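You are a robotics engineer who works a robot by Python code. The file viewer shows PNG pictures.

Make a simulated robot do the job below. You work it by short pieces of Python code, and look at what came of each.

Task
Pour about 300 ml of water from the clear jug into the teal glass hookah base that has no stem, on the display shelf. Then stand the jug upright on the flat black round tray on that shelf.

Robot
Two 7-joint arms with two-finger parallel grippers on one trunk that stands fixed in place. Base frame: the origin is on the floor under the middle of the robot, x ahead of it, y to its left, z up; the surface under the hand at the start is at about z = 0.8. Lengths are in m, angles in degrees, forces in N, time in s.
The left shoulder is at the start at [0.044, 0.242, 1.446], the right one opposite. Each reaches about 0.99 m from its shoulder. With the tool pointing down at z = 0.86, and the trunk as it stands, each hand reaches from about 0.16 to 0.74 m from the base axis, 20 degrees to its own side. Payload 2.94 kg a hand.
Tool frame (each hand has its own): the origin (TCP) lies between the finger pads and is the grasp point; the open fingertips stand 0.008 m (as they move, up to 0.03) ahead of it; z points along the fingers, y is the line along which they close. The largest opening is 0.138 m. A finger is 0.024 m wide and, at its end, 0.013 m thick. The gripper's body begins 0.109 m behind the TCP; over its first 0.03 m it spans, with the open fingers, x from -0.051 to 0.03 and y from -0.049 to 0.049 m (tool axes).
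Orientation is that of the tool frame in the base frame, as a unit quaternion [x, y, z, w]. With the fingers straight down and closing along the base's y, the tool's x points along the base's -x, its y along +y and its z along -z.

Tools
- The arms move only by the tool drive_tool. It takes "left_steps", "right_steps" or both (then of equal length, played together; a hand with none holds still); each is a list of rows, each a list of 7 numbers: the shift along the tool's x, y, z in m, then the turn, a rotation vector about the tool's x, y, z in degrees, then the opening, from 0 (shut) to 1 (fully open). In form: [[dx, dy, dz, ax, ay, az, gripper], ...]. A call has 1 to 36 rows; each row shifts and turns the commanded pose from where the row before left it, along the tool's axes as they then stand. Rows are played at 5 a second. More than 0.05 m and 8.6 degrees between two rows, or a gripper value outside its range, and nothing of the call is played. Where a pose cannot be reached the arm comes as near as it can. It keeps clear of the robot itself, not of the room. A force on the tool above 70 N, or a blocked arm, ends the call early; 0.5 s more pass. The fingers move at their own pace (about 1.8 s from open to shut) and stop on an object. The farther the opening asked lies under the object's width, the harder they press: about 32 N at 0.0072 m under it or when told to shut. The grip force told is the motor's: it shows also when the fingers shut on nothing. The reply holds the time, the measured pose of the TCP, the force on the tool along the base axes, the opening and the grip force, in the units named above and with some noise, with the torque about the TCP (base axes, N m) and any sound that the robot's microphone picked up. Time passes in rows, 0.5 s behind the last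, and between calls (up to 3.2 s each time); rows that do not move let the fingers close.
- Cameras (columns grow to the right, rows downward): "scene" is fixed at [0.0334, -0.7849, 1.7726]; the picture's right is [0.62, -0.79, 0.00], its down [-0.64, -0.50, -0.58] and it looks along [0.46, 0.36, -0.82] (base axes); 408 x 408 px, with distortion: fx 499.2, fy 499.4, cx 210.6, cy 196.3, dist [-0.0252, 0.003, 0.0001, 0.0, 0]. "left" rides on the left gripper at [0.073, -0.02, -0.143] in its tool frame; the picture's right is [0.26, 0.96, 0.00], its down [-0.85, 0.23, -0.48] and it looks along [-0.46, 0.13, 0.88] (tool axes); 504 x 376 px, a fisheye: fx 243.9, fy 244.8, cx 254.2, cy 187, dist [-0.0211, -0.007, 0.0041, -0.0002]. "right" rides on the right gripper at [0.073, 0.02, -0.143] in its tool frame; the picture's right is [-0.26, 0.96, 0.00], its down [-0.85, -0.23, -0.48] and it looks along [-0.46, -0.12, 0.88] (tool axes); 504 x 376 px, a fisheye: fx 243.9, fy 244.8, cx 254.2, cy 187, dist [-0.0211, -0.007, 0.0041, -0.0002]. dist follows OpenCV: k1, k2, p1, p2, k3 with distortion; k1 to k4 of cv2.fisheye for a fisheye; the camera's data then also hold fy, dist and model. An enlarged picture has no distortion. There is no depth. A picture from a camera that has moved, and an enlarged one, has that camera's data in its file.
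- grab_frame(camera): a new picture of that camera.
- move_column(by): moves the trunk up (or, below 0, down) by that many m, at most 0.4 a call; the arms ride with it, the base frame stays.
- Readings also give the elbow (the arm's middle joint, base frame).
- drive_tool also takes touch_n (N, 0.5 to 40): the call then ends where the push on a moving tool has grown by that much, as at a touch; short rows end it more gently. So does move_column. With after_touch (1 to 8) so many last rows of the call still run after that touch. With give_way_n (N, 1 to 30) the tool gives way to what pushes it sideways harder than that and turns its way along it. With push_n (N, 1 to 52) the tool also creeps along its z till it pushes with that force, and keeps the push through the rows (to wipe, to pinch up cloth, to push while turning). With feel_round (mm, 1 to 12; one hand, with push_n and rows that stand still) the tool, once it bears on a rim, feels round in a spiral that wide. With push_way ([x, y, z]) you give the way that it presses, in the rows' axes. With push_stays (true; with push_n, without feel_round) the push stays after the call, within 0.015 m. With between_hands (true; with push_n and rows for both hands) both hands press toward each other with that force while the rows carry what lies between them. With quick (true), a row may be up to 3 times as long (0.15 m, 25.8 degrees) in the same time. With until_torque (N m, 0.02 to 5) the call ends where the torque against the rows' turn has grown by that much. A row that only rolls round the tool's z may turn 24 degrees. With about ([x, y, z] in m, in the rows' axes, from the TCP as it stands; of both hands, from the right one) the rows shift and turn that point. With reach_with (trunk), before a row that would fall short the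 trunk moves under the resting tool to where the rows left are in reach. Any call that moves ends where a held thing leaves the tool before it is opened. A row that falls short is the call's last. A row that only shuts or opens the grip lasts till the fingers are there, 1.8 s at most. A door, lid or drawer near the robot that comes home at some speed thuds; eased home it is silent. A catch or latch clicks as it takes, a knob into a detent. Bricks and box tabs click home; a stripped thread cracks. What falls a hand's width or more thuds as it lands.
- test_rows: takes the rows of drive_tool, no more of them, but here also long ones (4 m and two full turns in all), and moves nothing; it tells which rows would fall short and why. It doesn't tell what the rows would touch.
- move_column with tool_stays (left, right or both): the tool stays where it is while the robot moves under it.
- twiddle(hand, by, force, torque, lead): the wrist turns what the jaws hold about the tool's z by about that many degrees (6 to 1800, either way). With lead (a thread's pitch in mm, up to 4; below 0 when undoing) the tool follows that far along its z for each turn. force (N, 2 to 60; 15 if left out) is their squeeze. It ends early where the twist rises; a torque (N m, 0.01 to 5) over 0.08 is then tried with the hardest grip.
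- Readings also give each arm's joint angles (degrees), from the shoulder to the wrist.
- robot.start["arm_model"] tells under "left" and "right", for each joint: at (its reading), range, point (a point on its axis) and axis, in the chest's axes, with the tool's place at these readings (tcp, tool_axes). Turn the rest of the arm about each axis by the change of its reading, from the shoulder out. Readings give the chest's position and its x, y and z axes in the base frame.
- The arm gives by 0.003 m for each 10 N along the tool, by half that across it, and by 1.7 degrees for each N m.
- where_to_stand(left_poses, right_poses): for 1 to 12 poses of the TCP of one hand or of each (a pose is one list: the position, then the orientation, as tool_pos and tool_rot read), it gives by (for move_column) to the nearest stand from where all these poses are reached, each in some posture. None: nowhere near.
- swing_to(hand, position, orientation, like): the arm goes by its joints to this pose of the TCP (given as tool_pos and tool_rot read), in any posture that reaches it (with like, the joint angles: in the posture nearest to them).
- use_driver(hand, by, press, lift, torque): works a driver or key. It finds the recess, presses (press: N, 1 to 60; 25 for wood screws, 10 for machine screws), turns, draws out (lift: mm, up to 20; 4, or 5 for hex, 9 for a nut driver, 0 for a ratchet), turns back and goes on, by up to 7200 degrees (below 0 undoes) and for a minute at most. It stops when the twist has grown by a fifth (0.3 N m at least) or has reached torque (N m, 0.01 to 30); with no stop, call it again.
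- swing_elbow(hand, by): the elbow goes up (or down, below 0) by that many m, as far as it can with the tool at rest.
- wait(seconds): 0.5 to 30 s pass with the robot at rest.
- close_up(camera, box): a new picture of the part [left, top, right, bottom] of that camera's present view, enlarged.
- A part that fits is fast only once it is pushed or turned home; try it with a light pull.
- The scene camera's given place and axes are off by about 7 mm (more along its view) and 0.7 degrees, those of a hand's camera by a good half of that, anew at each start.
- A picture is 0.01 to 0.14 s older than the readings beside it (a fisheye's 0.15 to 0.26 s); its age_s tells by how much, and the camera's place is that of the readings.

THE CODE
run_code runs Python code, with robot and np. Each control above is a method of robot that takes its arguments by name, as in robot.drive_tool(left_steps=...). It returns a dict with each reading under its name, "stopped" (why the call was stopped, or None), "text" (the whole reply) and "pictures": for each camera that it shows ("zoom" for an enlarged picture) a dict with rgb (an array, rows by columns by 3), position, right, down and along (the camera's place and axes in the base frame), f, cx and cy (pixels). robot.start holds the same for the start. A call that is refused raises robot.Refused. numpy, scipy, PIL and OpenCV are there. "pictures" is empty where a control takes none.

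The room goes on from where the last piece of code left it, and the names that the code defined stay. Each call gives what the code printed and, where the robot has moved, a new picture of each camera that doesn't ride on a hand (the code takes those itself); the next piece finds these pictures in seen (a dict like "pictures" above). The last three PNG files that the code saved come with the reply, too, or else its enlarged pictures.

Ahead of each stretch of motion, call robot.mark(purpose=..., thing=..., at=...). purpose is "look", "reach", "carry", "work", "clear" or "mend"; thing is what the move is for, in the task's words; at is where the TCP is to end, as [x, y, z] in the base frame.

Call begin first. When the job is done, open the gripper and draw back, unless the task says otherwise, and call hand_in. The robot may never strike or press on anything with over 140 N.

Request:
begin()

```text
The code runs in /workdir/runs/start0.
time: 0.0
left_tool_pos: [0.5918, -0.0887, 1.3845]
left_tool_rot: [0.0, 1.0, 0.0, -0.001]
left_ft_force: [-0.3, -0.7, -0.3]
left_ft_torque: [0.02, 0.0, -0.01]
left_finger_gap: 0.1381
left_grip_force: 0.0
left_joint angles: [97.1, 15.0, -47.8, 69.1, 86.7, -115.2, 73.9]
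left_elbow: [0.4123, 0.1849, 1.4946]
right_tool_pos: [0.4184, -0.6047, 1.3805]
right_tool_rot: [0.0, 1.0, 0.0, 0.0]
right_ft_force: [0.0, 0.4, -0.4]
right_ft_torque: [-0.02, 0.0, -0.01]
right_finger_gap: 0.1381
right_grip_force: 0.1
right_joint angles: [-8.1, 119.9, 14.7, 95.6, 120.1, -91.9, 9.8]
right_elbow: [0.0618, -0.5714, 1.6087]
trunk travel left (down, up): [-0.593, 0.141]
chest position: [0.0032, 0.0008, 1.4209]
chest axes: [[1.0, 0.0, -0.005], [0.0, 1.0, 0.0005], [0.005, -0.0005, 1.0]]
at 0 s; pictures: scene
```

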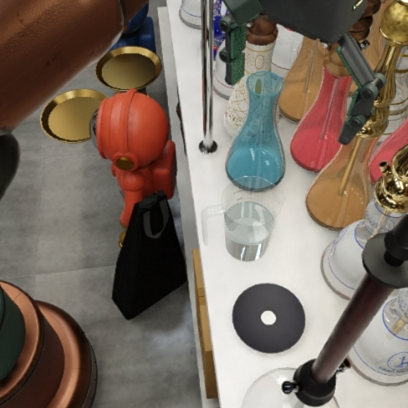

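```python
from PIL import Image
import cv2
print(robot.start.keys())
print(robot.start['text'])
print(robot.start['arm_model'])
P={}
for c in ['scene','left','right']:
    r=robot.grab_frame(camera=c)
    p=r['pictures'][c]
    P[c]=p
    print(c,{k:v for k,v in p.items() if k!='rgb'})
    Image.fromarray(p['rgb']).resize((p['rgb'].shape[1]*2,p['rgb'].shape[0]*2),Image.LANCZOS).save(c+'.png')
```

```text
dict_keys(['stopped', 'text', 'time', 'left_tool_pos', 'left_tool_rot', 'left_ft_force', 'left_ft_torque', 'left_finger_gap', 'left_grip_force', 'left_joint angles', 'left_elbow', 'right_tool_pos', 'right_tool_rot', 'right_ft_force', 'right_ft_torque', 'right_finger_gap', 'right_grip_force', 'right_joint angles', 'right_elbow', 'trunk travel left (down, up)', 'chest position', 'chest axes', 'pictures', 'arm_model'])
time: 0.0
left_tool_pos: [0.5918, -0.0887, 1.3845]
left_tool_rot: [0.0, 1.0, 0.0, -0.001]
left_ft_force: [-0.3, -0.7, -0.3]
left_ft_torque: [0.02, 0.0, -0.01]
left_finger_gap: 0.1381
left_grip_force: 0.0
left_joint angles: [97.1, 15.0, -47.8, 69.1, 86.7, -115.2, 73.9]
left_elbow: [0.4123, 0.1849, 1.4946]
right_tool_pos: [0.4184, -0.6047, 1.3805]
right_tool_rot: [0.0, 1.0, 0.0, 0.0]
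right_ft_force: [0.0, 0.4, -0.4]
right_ft_torque: [-0.02, 0.0, -0.01]
right_finger_gap: 0.1381
right_grip_force: 0.1
right_joint angles: [-8.1, 119.9, 14.7, 95.6, 120.1, -91.9, 9.8]
right_elbow: [0.0618, -0.5714, 1.6087]
trunk travel left (down, up): [-0.593, 0.141]
chest position: [0.0032, 0.0008, 1.4209]
chest axes: [[1.0, 0.0, -0.005], [0.0, 1.0, 0.0005], [0.005, -0.0005, 1.0]]
{'left': {'at': [97.12, 14.97, -47.76, 69.07, 86.69, -115.17, 73.91], 'range': [[-66.0, 170.0], [-23.0, 147.0], [-147.0, 147.0], [2.0, 144.0], [-164.0, 164.0], [-115.0, 115.0], [-172.0, 172.0]], 'point': [[0.0196, 0.1756, 0.0001], [0.0413, 0.2423, 0.0235], [0.1527, 0.234, 0.0355], [0.409, 0.1861, 0.0768], [0.4672, 0.098, 0.1225], [0.5887, -0.0881, 0.223], [0.589, -0.0881, 0.168]], 'axis': [[0.0001, -0.9555, -0.2951], [-0.1243, -0.2928, 0.9481], [-0.9915, 0.0736, -0.1072], [0.0662, -0.4241, -0.9032], [-0.2495, 0.8694, -0.4265], [-0.9607, -0.2777, -0.004], [-0.0042, 0.0002, 1.0]], 'slides': [False, False, False, False, False, False, False], 'tcp': [0.5898, -0.0882, -0.034], 'tool_axes': [[-1.0, -0.0005, -0.0042], [-0.0005, 1.0, -0.0002], [0.0042, -0.0002, -1.0]]}, 'right': {'at': [-8.12, 119.88, 14.73, 95.62, 120.1, -91.9, 9.84], 'range': [[-66.0, 170.0], [-23.0, 147.0], [-147.0, 147.0], [2.0, 144.0], [-164.0, 164.0], [-115.0, 115.0], [-172.0, 172.0]], 'point': [[0.0196, -0.1743, 0.0002], [0.0165, -0.2482, 0.0005], [0.02, -0.3456, 0.0562], [0.0595, -0.5703, 0.1891], [0.1725, -0.5785, 0.2093], [0.415, -0.6031, 0.2185], [0.4154, -0.6031, 0.1635]], 'axis': [[-0.0001, -0.9552, 0.296], [-0.99, 0.0418, 0.1347], [0.0309, -0.8675, 0.4964], [-0.1186, 0.49, 0.8636], [0.9847, 0.1702, 0.0387], [0.1703, -0.9854, 0.0017], [0.0057, -0.0007, -1.0]], 'slides': [False, False, False, False, False, False, False], 'tcp':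 [0.4165, -0.6033, -0.0385], 'tool_axes': [[-1.0, 0.0006, -0.0057], [0.0006, 1.0, -0.0007], [0.0057, -0.0007, -1.0]]}}
scene {'position': array([ 0.0334, -0.7849,  1.7726]), 'right': array([ 0.616 , -0.7878,  0.    ]), 'down': array([-0.6423, -0.5022, -0.579 ]), 'along': array([ 0.4561,  0.3566, -0.8154]), 'f': 499.2, 'cx': 210.6, 'cy': 196.3, 'fy': 499.4, 'dist': array([-0.0252,  0.003 ,  0.0001,  0.    ,  0.    ]), 'model': 'radial', 'age_s': 0.032}
left {'position': array([ 0.5209, -0.1084,  1.5275]), 'right': array([-2.618e-01,  9.651e-01,  2.000e-04]), 'down': array([0.8495, 0.2304, 0.4746]), 'along': array([ 0.458 ,  0.1244, -0.8802]), 'f': 243.9, 'cx': 254.2, 'cy': 187.0, 'fy': 244.8, 'dist': array([-0.0211, -0.007 ,  0.0041, -0.0002]), 'model': 'fisheye', 'age_s': 0.221}
right {'position': array([ 0.3463, -0.5853,  1.5232]), 'right': array([ 2.620e-01,  9.651e-01, -2.000e-04]), 'down': array([ 0.8485, -0.2302,  0.4764]), 'along': array([ 0.4598, -0.125 , -0.8792]), 'f': 243.9, 'cx': 254.2, 'cy': 187.0, 'fy': 244.8, 'dist': array([-0.0211, -0.007 ,  0.0041, -0.0002]), 'model': 'fisheye', 'age_s': 0.194}
at 0 s; pictures: scene.png, left.png, right.png
```

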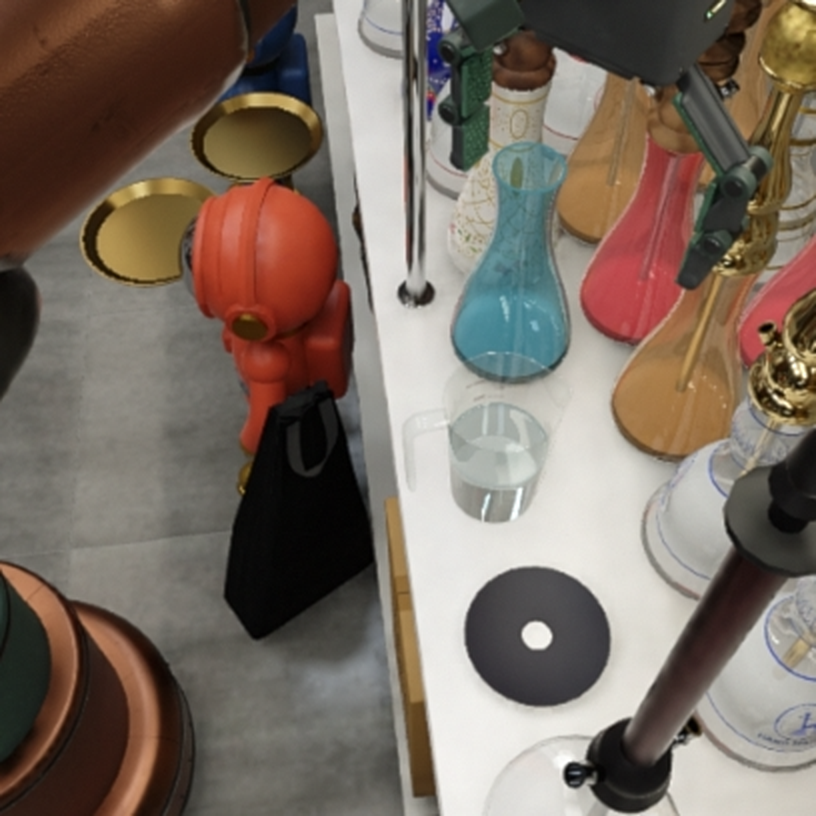

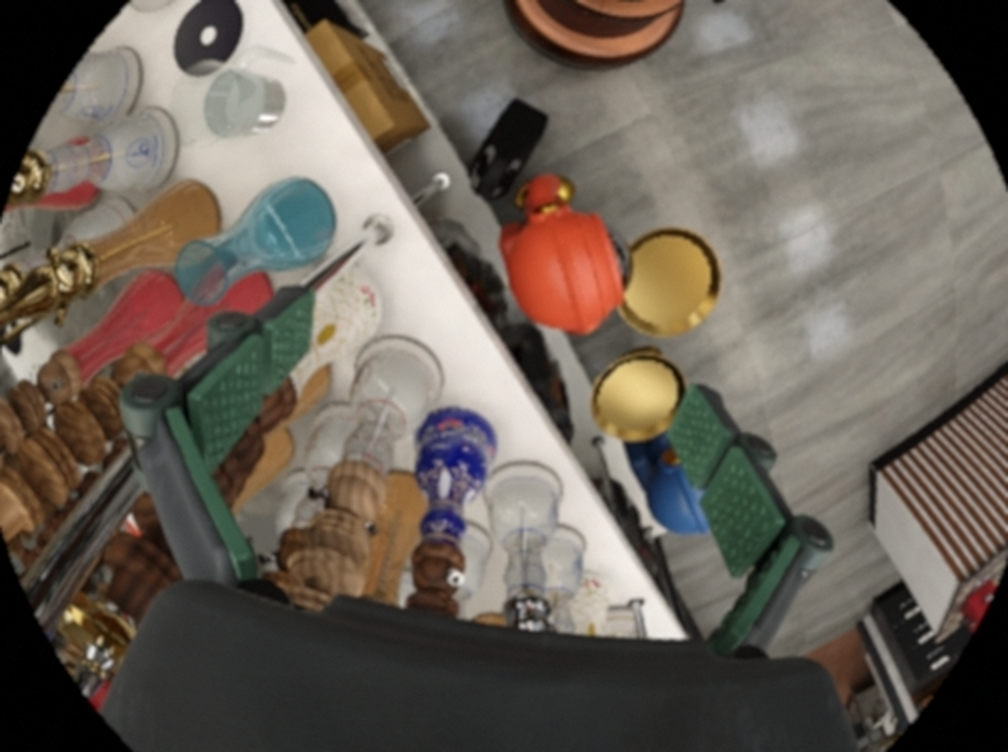

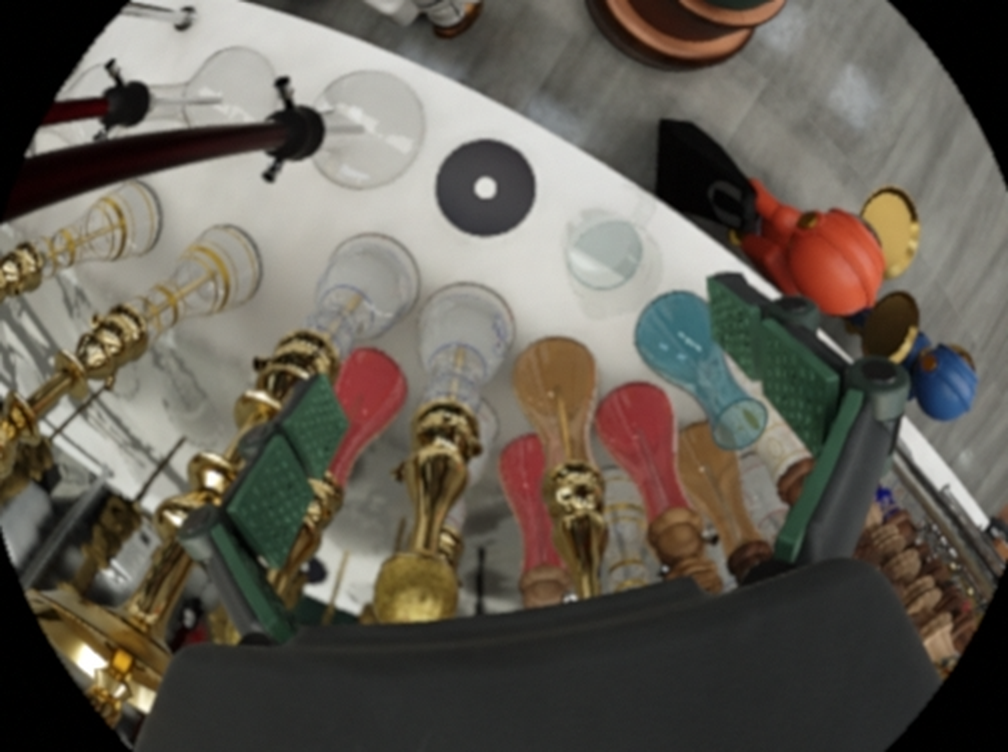

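```python
Z={}
def cu(cam,box,name):
    r=robot.close_up(camera=cam,box=box)
    p=r['pictures']['zoom']; Z[name]=p
    print(name,p['rgb'].shape,{k:v for k,v in p.items() if k!='rgb'})
    Image.fromarray(p['rgb']).save(name+'.png')
    return p
cu('scene',[190,165,300,275],'sj')
cu('left',[70,5,160,95],'lj')
cu('right',[265,85,345,165],'rj');
```

```text
sj (408, 408, 3) {'position': array([ 0.0334, -0.7849,  1.7726]), 'right': array([ 0.616 , -0.7878,  0.    ]), 'down': array([-0.6423, -0.5022, -0.579 ]), 'along': array([ 0.4561,  0.3566, -0.8154]), 'f': 1849.3, 'cx': 76.3, 'cy': 115.9, 'age_s': 0.032}
lj (504, 504, 3) {'position': array([ 0.5209, -0.1084,  1.5275]), 'right': array([-2.618e-01,  9.651e-01,  2.000e-04]), 'down': array([0.8495, 0.2304, 0.4746]), 'along': array([ 0.458 ,  0.1244, -0.8802]), 'f': 537.8, 'cx': 736.3, 'cy': 727.4, 'age_s': 0.221}
rj (504, 504, 3) {'position': array([ 0.3463, -0.5853,  1.5232]), 'right': array([ 2.620e-01,  9.651e-01, -2.000e-04]), 'down': array([ 0.8485, -0.2302,  0.4764]), 'along': array([ 0.4598, -0.125 , -0.8792]), 'f': 1325.6, 'cx': -56.0, 'cy': 623.5, 'age_s': 0.194}
at 0 s; pictures: sj.png, lj.png, rj.png
```

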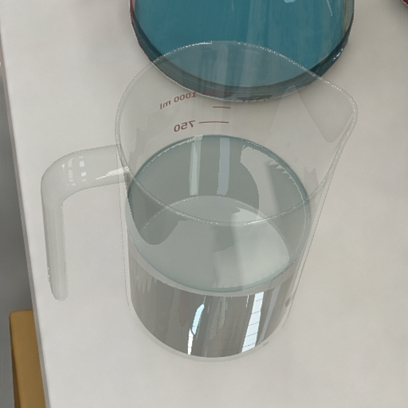

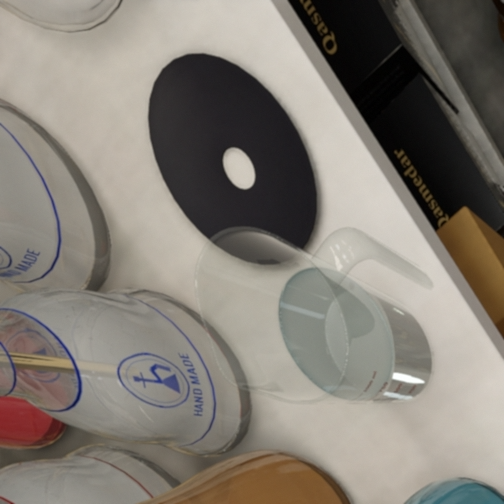

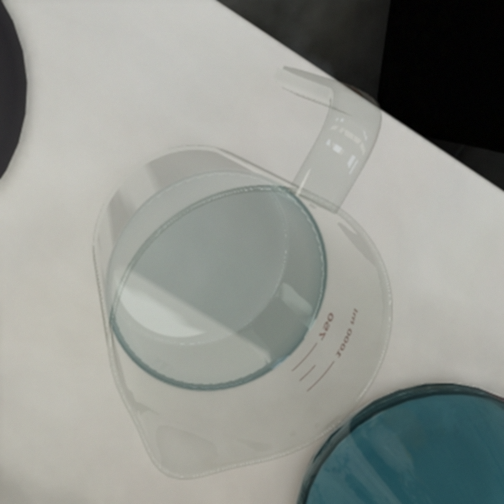

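```python
cu('scene',[195,62,325,195],'sb')
cu('left',[75,75,175,165],'lb')
cu('right',[305,135,400,230],'rb');
```

```text
sb (408, 408, 3) {'position': array([ 0.0334, -0.7849,  1.7726]), 'right': array([ 0.616 , -0.7878,  0.    ]), 'down': array([-0.6423, -0.5022, -0.579 ]), 'along': array([ 0.4561,  0.3566, -0.8154]), 'f': 1526.2, 'cx': 52.3, 'cy': 411.7, 'age_s': 0.032}
lb (504, 504, 3) {'position': array([ 0.5209, -0.1084,  1.5275]), 'right': array([-2.618e-01,  9.651e-01,  2.000e-04]), 'down': array([0.8495, 0.2304, 0.4746]), 'along': array([ 0.458 ,  0.1244, -0.8802]), 'f': 727.7, 'cx': 750.2, 'cy': 519.6, 'age_s': 0.221}
rb (504, 504, 3) {'position': array([ 0.3463, -0.5853,  1.5232]), 'right': array([ 2.620e-01,  9.651e-01, -2.000e-04]), 'down': array([ 0.8485, -0.2302,  0.4764]), 'along': array([ 0.4598, -0.125 , -0.8792]), 'f': 1027.1, 'cx': -217.6, 'cy': 274.6, 'age_s': 0.194}
at 0 s; pictures: sb.png, lb.png, rb.png
```

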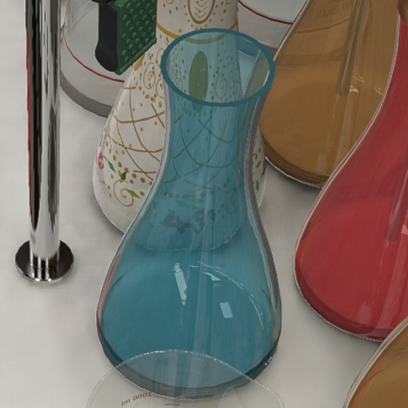

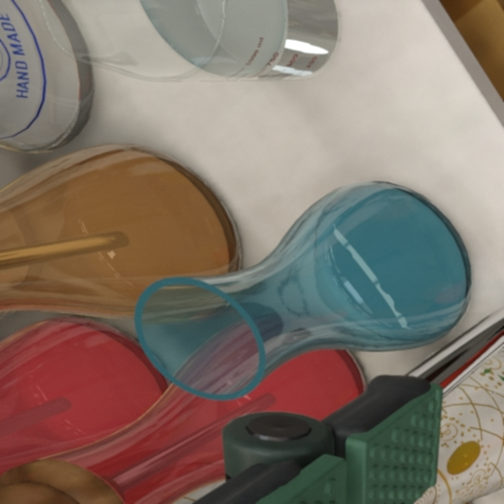

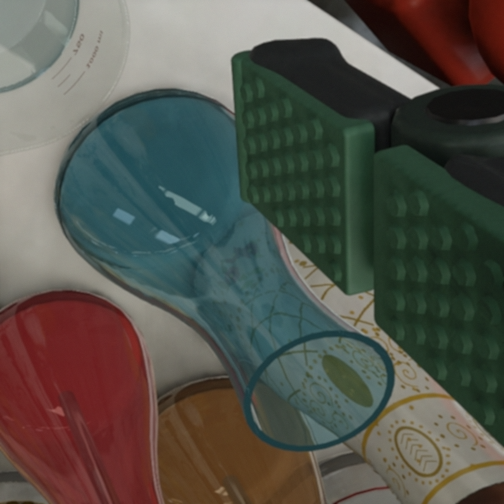

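```python
from scipy.spatial.transform import Rotation as Rot
from scipy.optimize import least_squares
np.set_printoptions(precision=4,suppress=True,linewidth=160)
def axes(p): return np.array([p['right'],p['down'],p['along']])
def ray(p,u,v):
    K=np.array([[p['f'],0,p['cx']],[0,p.get('fy',p['f']),p['cy']],[0,0,1.]])
    pt=np.array([[[u,v]]],float)
    if p.get('model')=='fisheye': x,y=cv2.fisheye.undistortPoints(pt,K,np.array(p['dist']))[0,0]
    elif 'dist' in p: x,y=cv2.undistortPoints(pt,K,np.array(p['dist']))[0,0]
    else: x,y=(u-p['cx'])/p['f'],(v-p['cy'])/p['f']
    d=axes(p).T@np.array([x,y,1]); return np.array(p['position']),d/np.linalg.norm(d)
def proj(p,X):
    X=np.atleast_2d(X); c=(X-np.array(p['position']))@axes(p).T
    K=np.array([[p['f'],0,p['cx']],[0,p.get('fy',p['f']),p['cy']],[0,0,1.]])
    if p.get('model')=='fisheye':
        r=np.hypot(c[:,0],c[:,1]); th=np.arctan2(r,c[:,2]); k=p['dist']
        td=th*(1+k[0]*th**2+k[1]*th**4+k[2]*th**6+k[3]*th**8)
        return np.c_[K[0,0]*td*c[:,0]/r+K[0,2],K[1,1]*td*c[:,1]/r+K[1,2]]
    elif 'dist' in p: return cv2.projectPoints(c,np.zeros(3),np.zeros(3),K,np.array(p['dist']))[0][:,0]
    return np.c_[K[0,0]*c[:,0]/c[:,2]+K[0,2],K[1,1]*c[:,1]/c[:,2]+K[1,2]]
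def tri(obs):
    A=np.zeros((3,3));b=np.zeros(3);rs=[ray(*o) for o in obs]
    for o,d in rs:
        M=np.eye(3)-np.outer(d,d);A+=M;b+=M@o
    X=np.linalg.solve(A,b)
    return X,[round(float(np.linalg.norm(np.cross(X-o,d))),4) for o,d in rs]
def onz(p,u,v,z):
    o,d=ray(p,u,v); return o+d*(z-o[2])/d[2]
print('mouth',tri([(Z['sb'],218,67),(Z['lb'],200,338),(Z['rb'],319,390)]))
print('tray',tri([(P['scene'],268.3,317.5),(Z['lj'],239,168),(P['right'],242.3,93.7)]))
print('water',tri([(Z['sj'],219,212),(Z['lj'],334,333),(Z['rj'],218,288)]))
print('handle tip',tri([(Z['sj'],60,296),(Z['lj'],431,284),(Z['rj'],282,77)]))
print('spout',tri([(Z['sj'],355,100),(Z['rj'],167,474)]))
print('pole',tri([(Z['sb'],44,261),(P['left'],188,115)]))
cu('scene',[222,272,316,366],'st')
cu('right',[205,60,280,130],'rt')
cu('left',[92,18,152,78],'lj2');
```

```text
mouth (array([ 0.7124, -0.3983,  1.085 ]), [0.006, 0.0052, 0.0009])
tray (array([ 0.418 , -0.6411,  0.7956]), [0.0057, 0.0062, 0.0006])
water (array([ 0.5333, -0.503 ,  0.8881]), [0.0071, 0.0052, 0.0035])
handle tip (array([ 0.4626, -0.4447,  0.8217]), [0.0064, 0.0074, 0.001])
spout (array([ 0.5882, -0.5454,  0.9651]), [0.0029, 0.0029])
pole (array([ 0.702 , -0.2627,  0.8035]), [0.0085, 0.0085])
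st (408, 408, 3) {'position': array([ 0.0334, -0.7849,  1.7726]), 'right': array([ 0.616 , -0.7878,  0.    ]), 'down': array([-0.6423, -0.5022, -0.579 ]), 'along': array([ 0.4561,  0.3566, -0.8154]), 'f': 2154.5, 'cx': -48.9, 'cy': -327.0, 'age_s': 0.032}
rt (504, 504, 3) {'position': array([ 0.3463, -0.5853,  1.5232]), 'right': array([ 0.262 ,  0.9651, -0.0002]), 'down': array([ 0.8485, -0.2302,  0.4764]), 'along': array([ 0.4598, -0.125 , -0.8792]), 'f': 1448.6, 'cx': 331.5, 'cy': 847.8, 'age_s': 0.194}
lj2 (504, 504, 3) {'position': array([ 0.5209, -0.1084,  1.5275]), 'right': array([-0.2618,  0.9651,  0.0002]), 'down': array([0.8495, 0.2304, 0.4746]), 'along': array([ 0.458 ,  0.1244, -0.8802]), 'f': 898.8, 'cx': 936.5, 'cy': 968.0, 'age_s': 0.221}
at 0 s; pictures: st.png, rt.png, lj2.png
```

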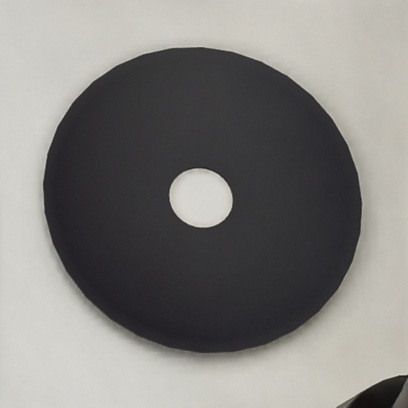

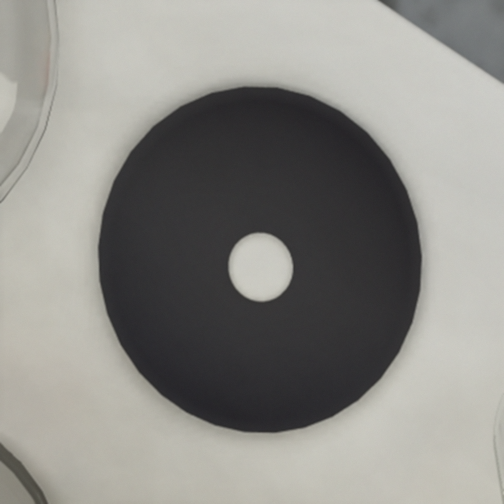

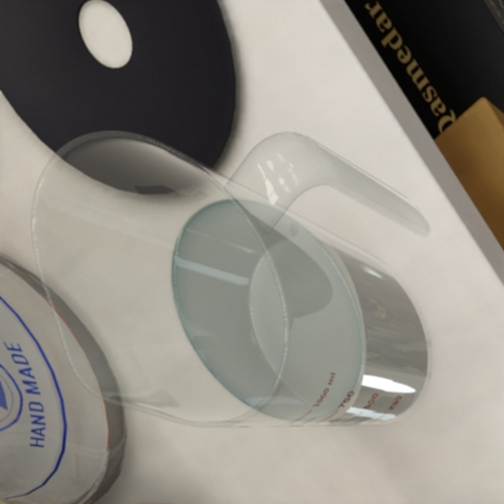

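```python
from PIL import ImageDraw
def show(p,name,s=2,pts=None,lines=None,grid=50,stretch=None,crop=None):
    a=p['rgb'].astype(float)
    if stretch: a=np.clip((a-stretch[0])/(stretch[1]-stretch[0])*255,0,255)
    im=Image.fromarray(a.astype(np.uint8)); W,H=im.size
    im=im.resize((W*s,H*s),Image.BICUBIC); d=ImageDraw.Draw(im)
    f=lambda q:((q[0]+.5)*s-.5,(q[1]+.5)*s-.5)
    if grid:
        for x in range(0,W,grid):
            d.text((x*s+2,2),str(x),fill=(255,0,0))
            for y in range(0,H,grid):
                X,Y=f((x,y)); d.line([X-3,Y,X+3,Y],fill=(255,0,0)); d.line([X,Y-3,X,Y+3],fill=(255,0,0))
        for y in range(0,H,grid): d.text((2,y*s+2),str(y),fill=(255,0,0))
    if pts is not None:
        for q in pts:
            X,Y=f(q); d.ellipse([X-1.2,Y-1.2,X+1.2,Y+1.2],fill=(255,0,255))
    if lines is not None:
        for l in lines: d.line([f(q) for q in l],fill=(0,255,0))
    if crop: im=im.crop([c*s for c in crop])
    im.save(name+'.png')
cu('scene',[198,172,290,264],'sj')
show(Z['sj'],'sj',3,stretch=(90,220))
show(Z['rj'],'rj',2,stretch=(90,210))
cu('scene',[205,0,395,160],'sg');show(Z['sg'],'sg',2)
```

```text
sj (408, 408, 3) {'position': array([ 0.0334, -0.7849,  1.7726]), 'right': array([ 0.616 , -0.7878,  0.    ]), 'down': array([-0.6423, -0.5022, -0.579 ]), 'along': array([ 0.4561,  0.3566, -0.8154]), 'f': 2211.4, 'cx': 55.6, 'cy': 107.6, 'age_s': 0.032}
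sg (408, 408, 3) {'position': array([ 0.0334, -0.7849,  1.7726]), 'right': array([ 0.616 , -0.7878,  0.    ]), 'down': array([-0.6423, -0.5022, -0.579 ]), 'along': array([ 0.4561,  0.3566, -0.8154]), 'f': 1064.5, 'cx': 11.9, 'cy': 453.3, 'age_s': 0.032}
at 0 s; pictures: sj.png, rj.png, sg.png
```

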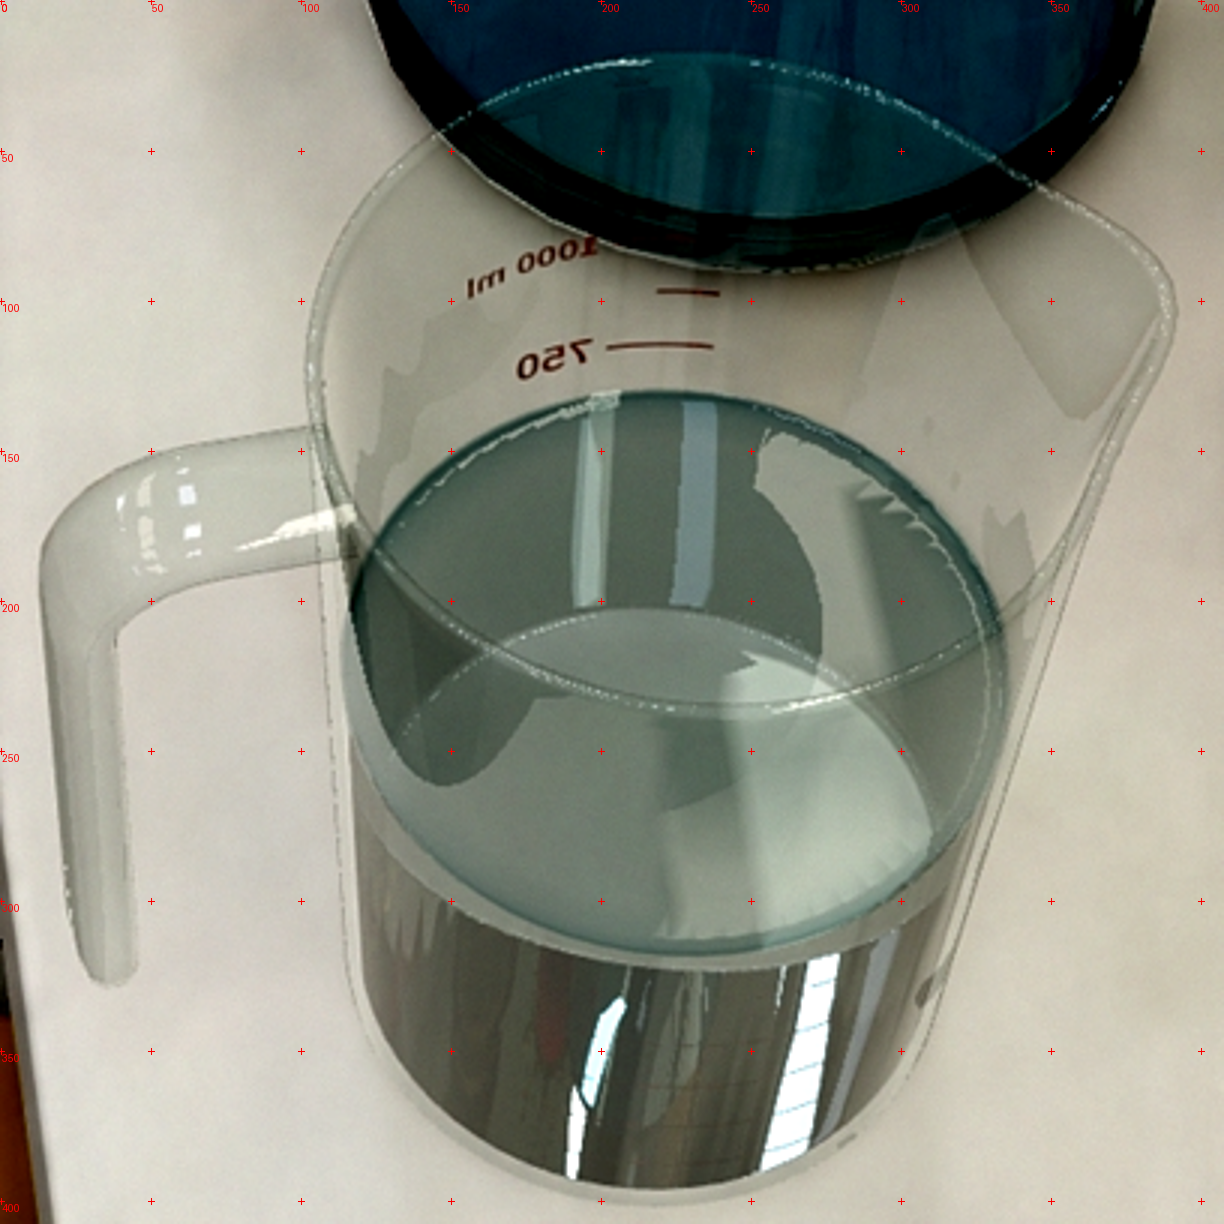

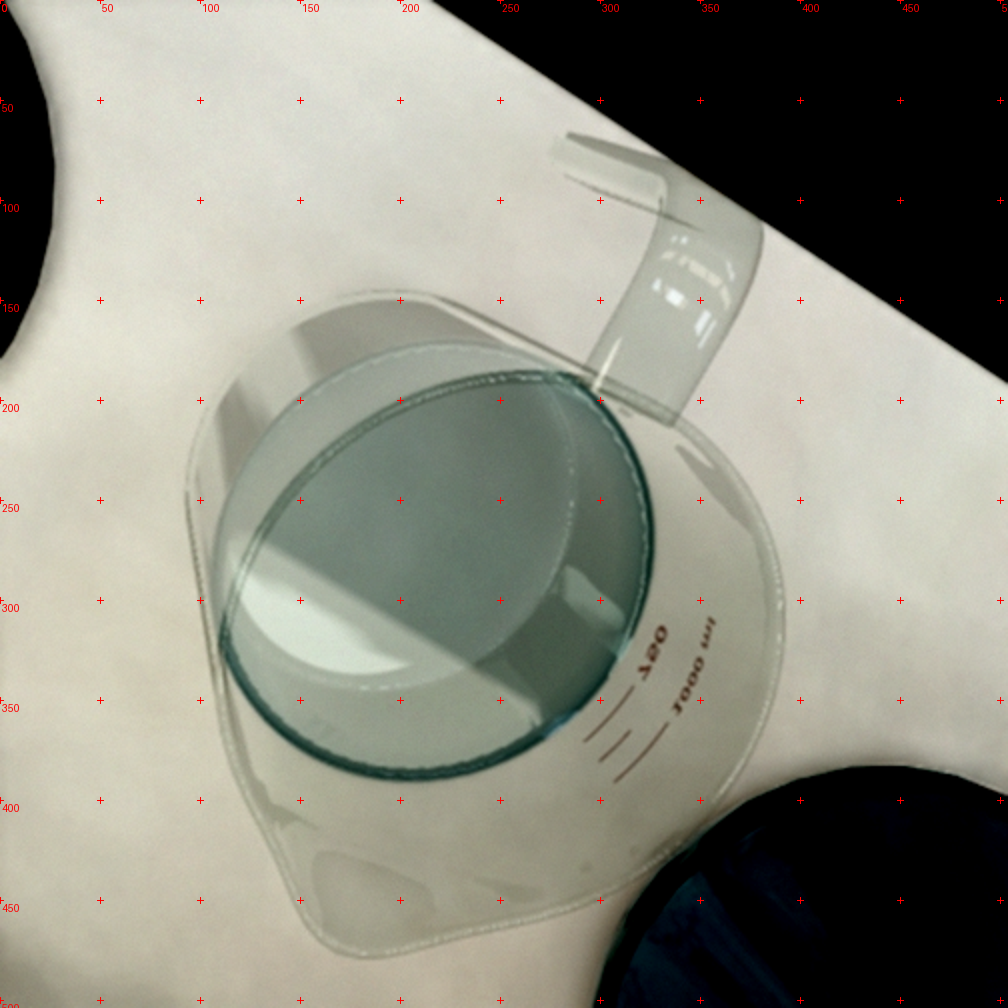

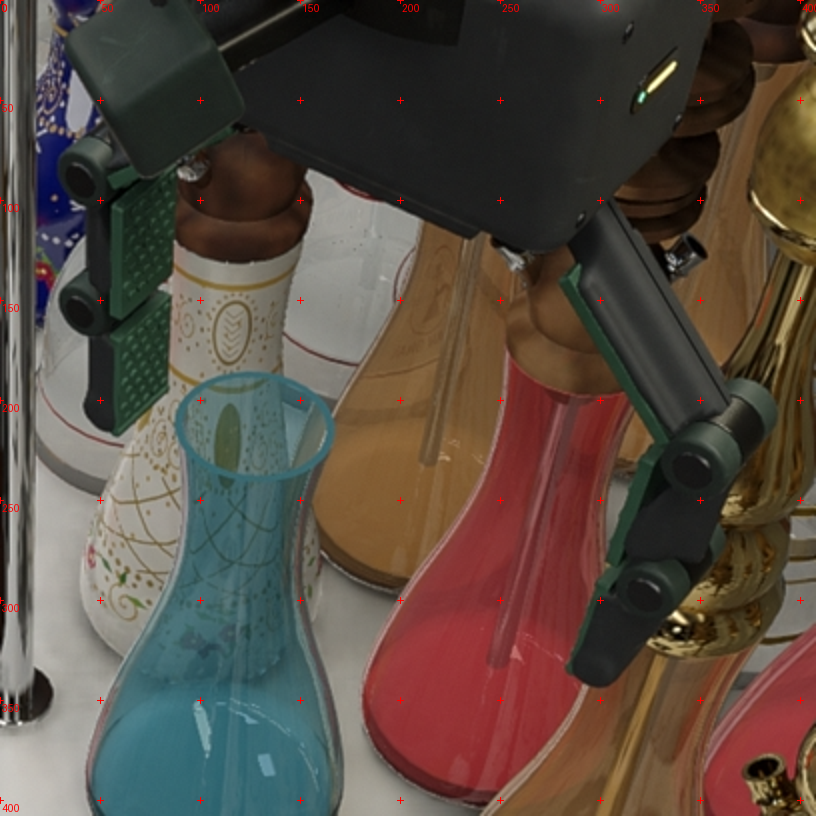

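```python
show(Z['lj2'],'lj2',2,stretch=(50,220))
cu('right',[100,178,210,288],'rf1');show(Z['rf1'],'rf1',2,stretch=(0,130))
cu('right',[335,125,445,235],'rf2');show(Z['rf2'],'rf2',2,stretch=(0,130))
```

```text
rf1 (504, 504, 3) {'position': array([ 0.3463, -0.5853,  1.5232]), 'right': array([ 0.262 ,  0.9651, -0.0002]), 'down': array([ 0.8485, -0.2302,  0.4764]), 'along': array([ 0.4598, -0.125 , -0.8792]), 'f': 810.3, 'cx': 652.3, 'cy': 56.6, 'age_s': 0.194}
rf2 (504, 504, 3) {'position': array([ 0.3463, -0.5853,  1.5232]), 'right': array([ 0.262 ,  0.9651, -0.0002]), 'down': array([ 0.8485, -0.2302,  0.4764]), 'along': array([ 0.4598, -0.125 , -0.8792]), 'f': 711.4, 'cx': -245.8, 'cy': 280.6, 'age_s': 0.194}
at 0 s; pictures: lj2.png, rf1.png, rf2.png
```

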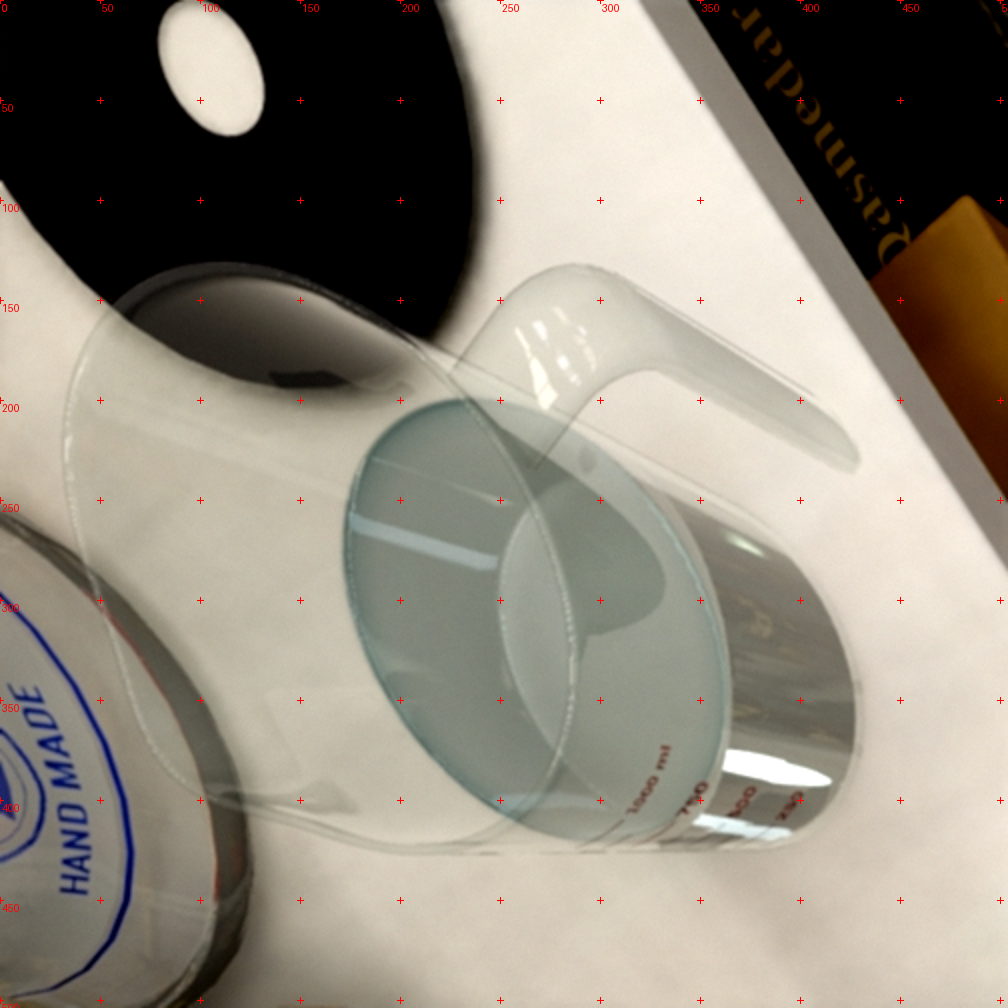

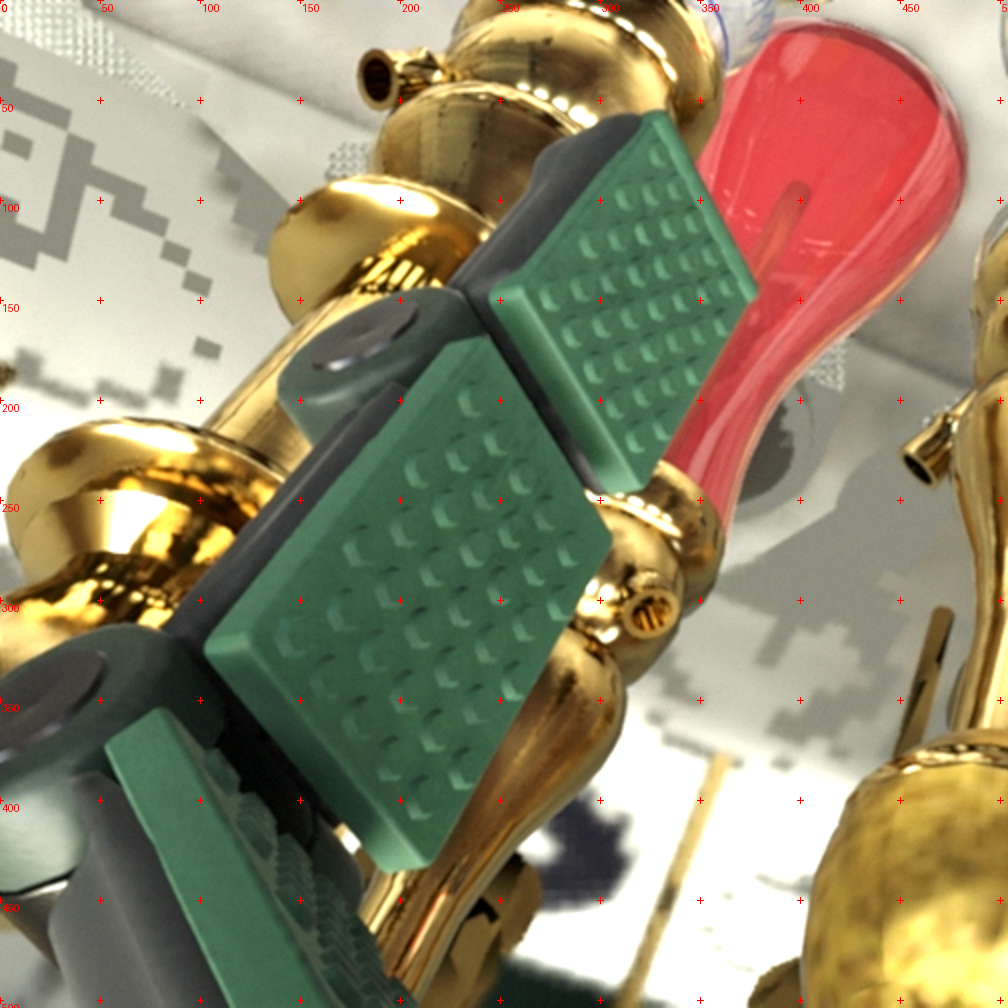

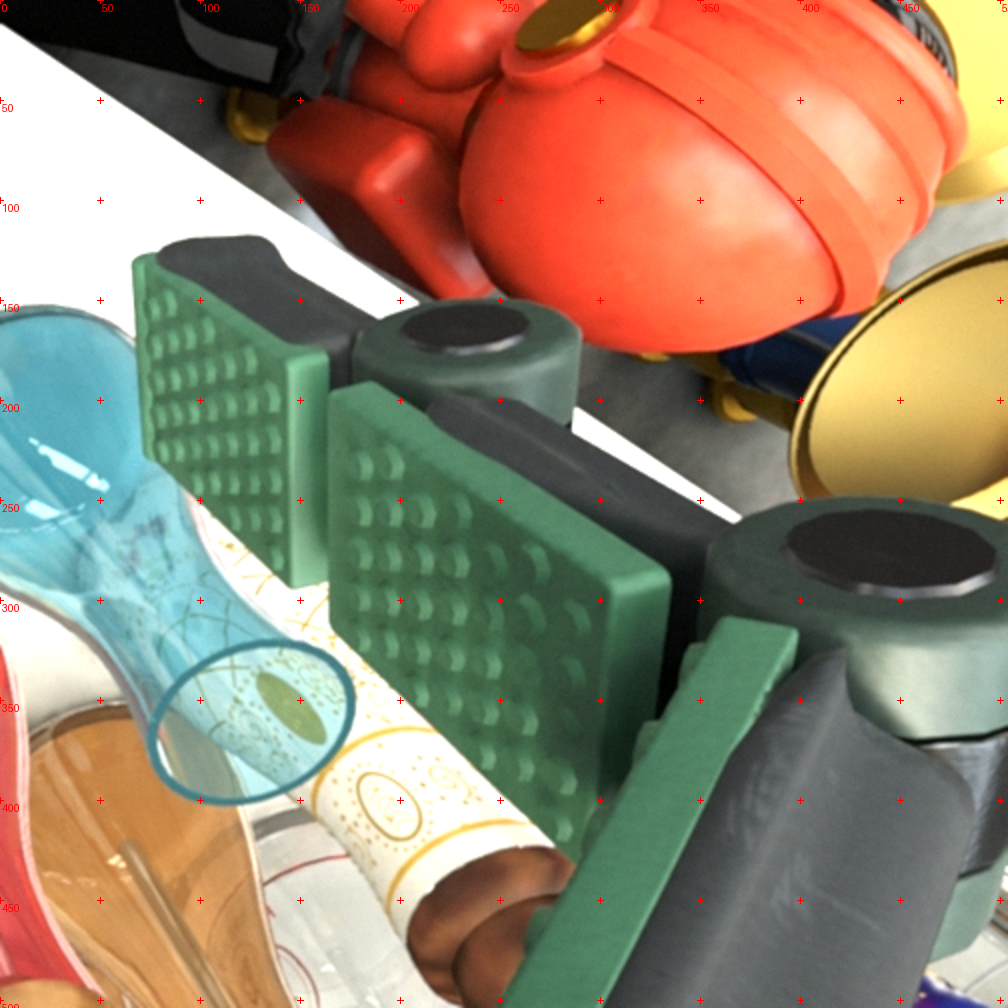

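```python
S0=robot.start
def pose(r,h): return np.array(r[h+'_tool_pos']),Rot.from_quat(r[h+'_tool_rot']).as_matrix()
pR0,RR0=pose(S0,'right');pL0,RL0=pose(S0,'left')
def un(q,s): return (np.array(q,float)+.5)/s-.5
rf1=[(665,111),(759,297),(520,288),(642,488),(485,338),(613,540),(246,640),(428,866)]
rf2=[(133,260),(146,456),(289,360),(291,588),(330,395),(331,622),(614,588)]
for nm,L,y in [('rf1',rf1,-0.069),('rf2',rf2,0.069)]:
    for q in L:
        o,d=ray(Z[nm],*un(q,2)); o=RR0.T@(o-pR0); d=RR0.T@d
        print(nm,o+d*(y-o[1])/d[1])
cu('left',[65,132,175,242],'lf1');show(Z['lf1'],'lf1',2,stretch=(0,130))
cu('left',[312,184,422,294],'lf2');show(Z['lf2'],'lf2',2,stretch=(0,130))
cu('scene',[212,15,287,90],'sf1');show(Z['sf1'],'sf1',2,stretch=(0,130))
```

```text
rf1 [ 0.0101 -0.069   0.0111]
rf1 [-0.0147 -0.069   0.0105]
rf1 [ 0.0114 -0.069  -0.0241]
rf1 [-0.0125 -0.069  -0.0241]
rf1 [ 0.0112 -0.069  -0.0313]
rf1 [-0.0124 -0.069  -0.0312]
rf1 [ 0.0121 -0.069  -0.0656]
rf1 [-0.0113 -0.069  -0.0656]
rf2 [ 0.0157  0.069  -0.0026]
rf2 [-0.0065  0.069  -0.0028]
rf2 [ 0.0172  0.069  -0.0352]
rf2 [-0.0045  0.069  -0.0351]
rf2 [ 0.0168  0.069  -0.0416]
rf2 [-0.0038  0.069  -0.0419]
rf2 [ 0.0178  0.069  -0.0731]
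lf1 (504, 504, 3) {'position': array([ 0.5209, -0.1084,  1.5275]), 'right': array([-0.2618,  0.9651,  0.0002]), 'down': array([0.8495, 0.2304, 0.4746]), 'along': array([ 0.458 ,  0.1244, -0.8802]), 'f': 726.6, 'cx': 749.1, 'cy': 251.8, 'age_s': 0.221}
lf2 (504, 504, 3) {'position': array([ 0.5209, -0.1084,  1.5275]), 'right': array([-0.2618,  0.9651,  0.0002]), 'down': array([0.8495, 0.2304, 0.4746]), 'along': array([ 0.458 ,  0.1244, -0.8802]), 'f': 742.4, 'cx': -179.7, 'cy': 40.3, 'age_s': 0.221}
sf1 (408, 408, 3) {'position': array([ 0.0334, -0.7849,  1.7726]), 'right': array([ 0.616 , -0.7878,  0.    ]), 'down': array([-0.6423, -0.5022, -0.579 ]), 'along': array([ 0.4561,  0.3566, -0.8154]), 'f': 2695.0, 'cx': -6.9, 'cy': 982.1, 'age_s': 0.032}
at 0 s; pictures: lf1.png, lf2.png, sf1.png
```

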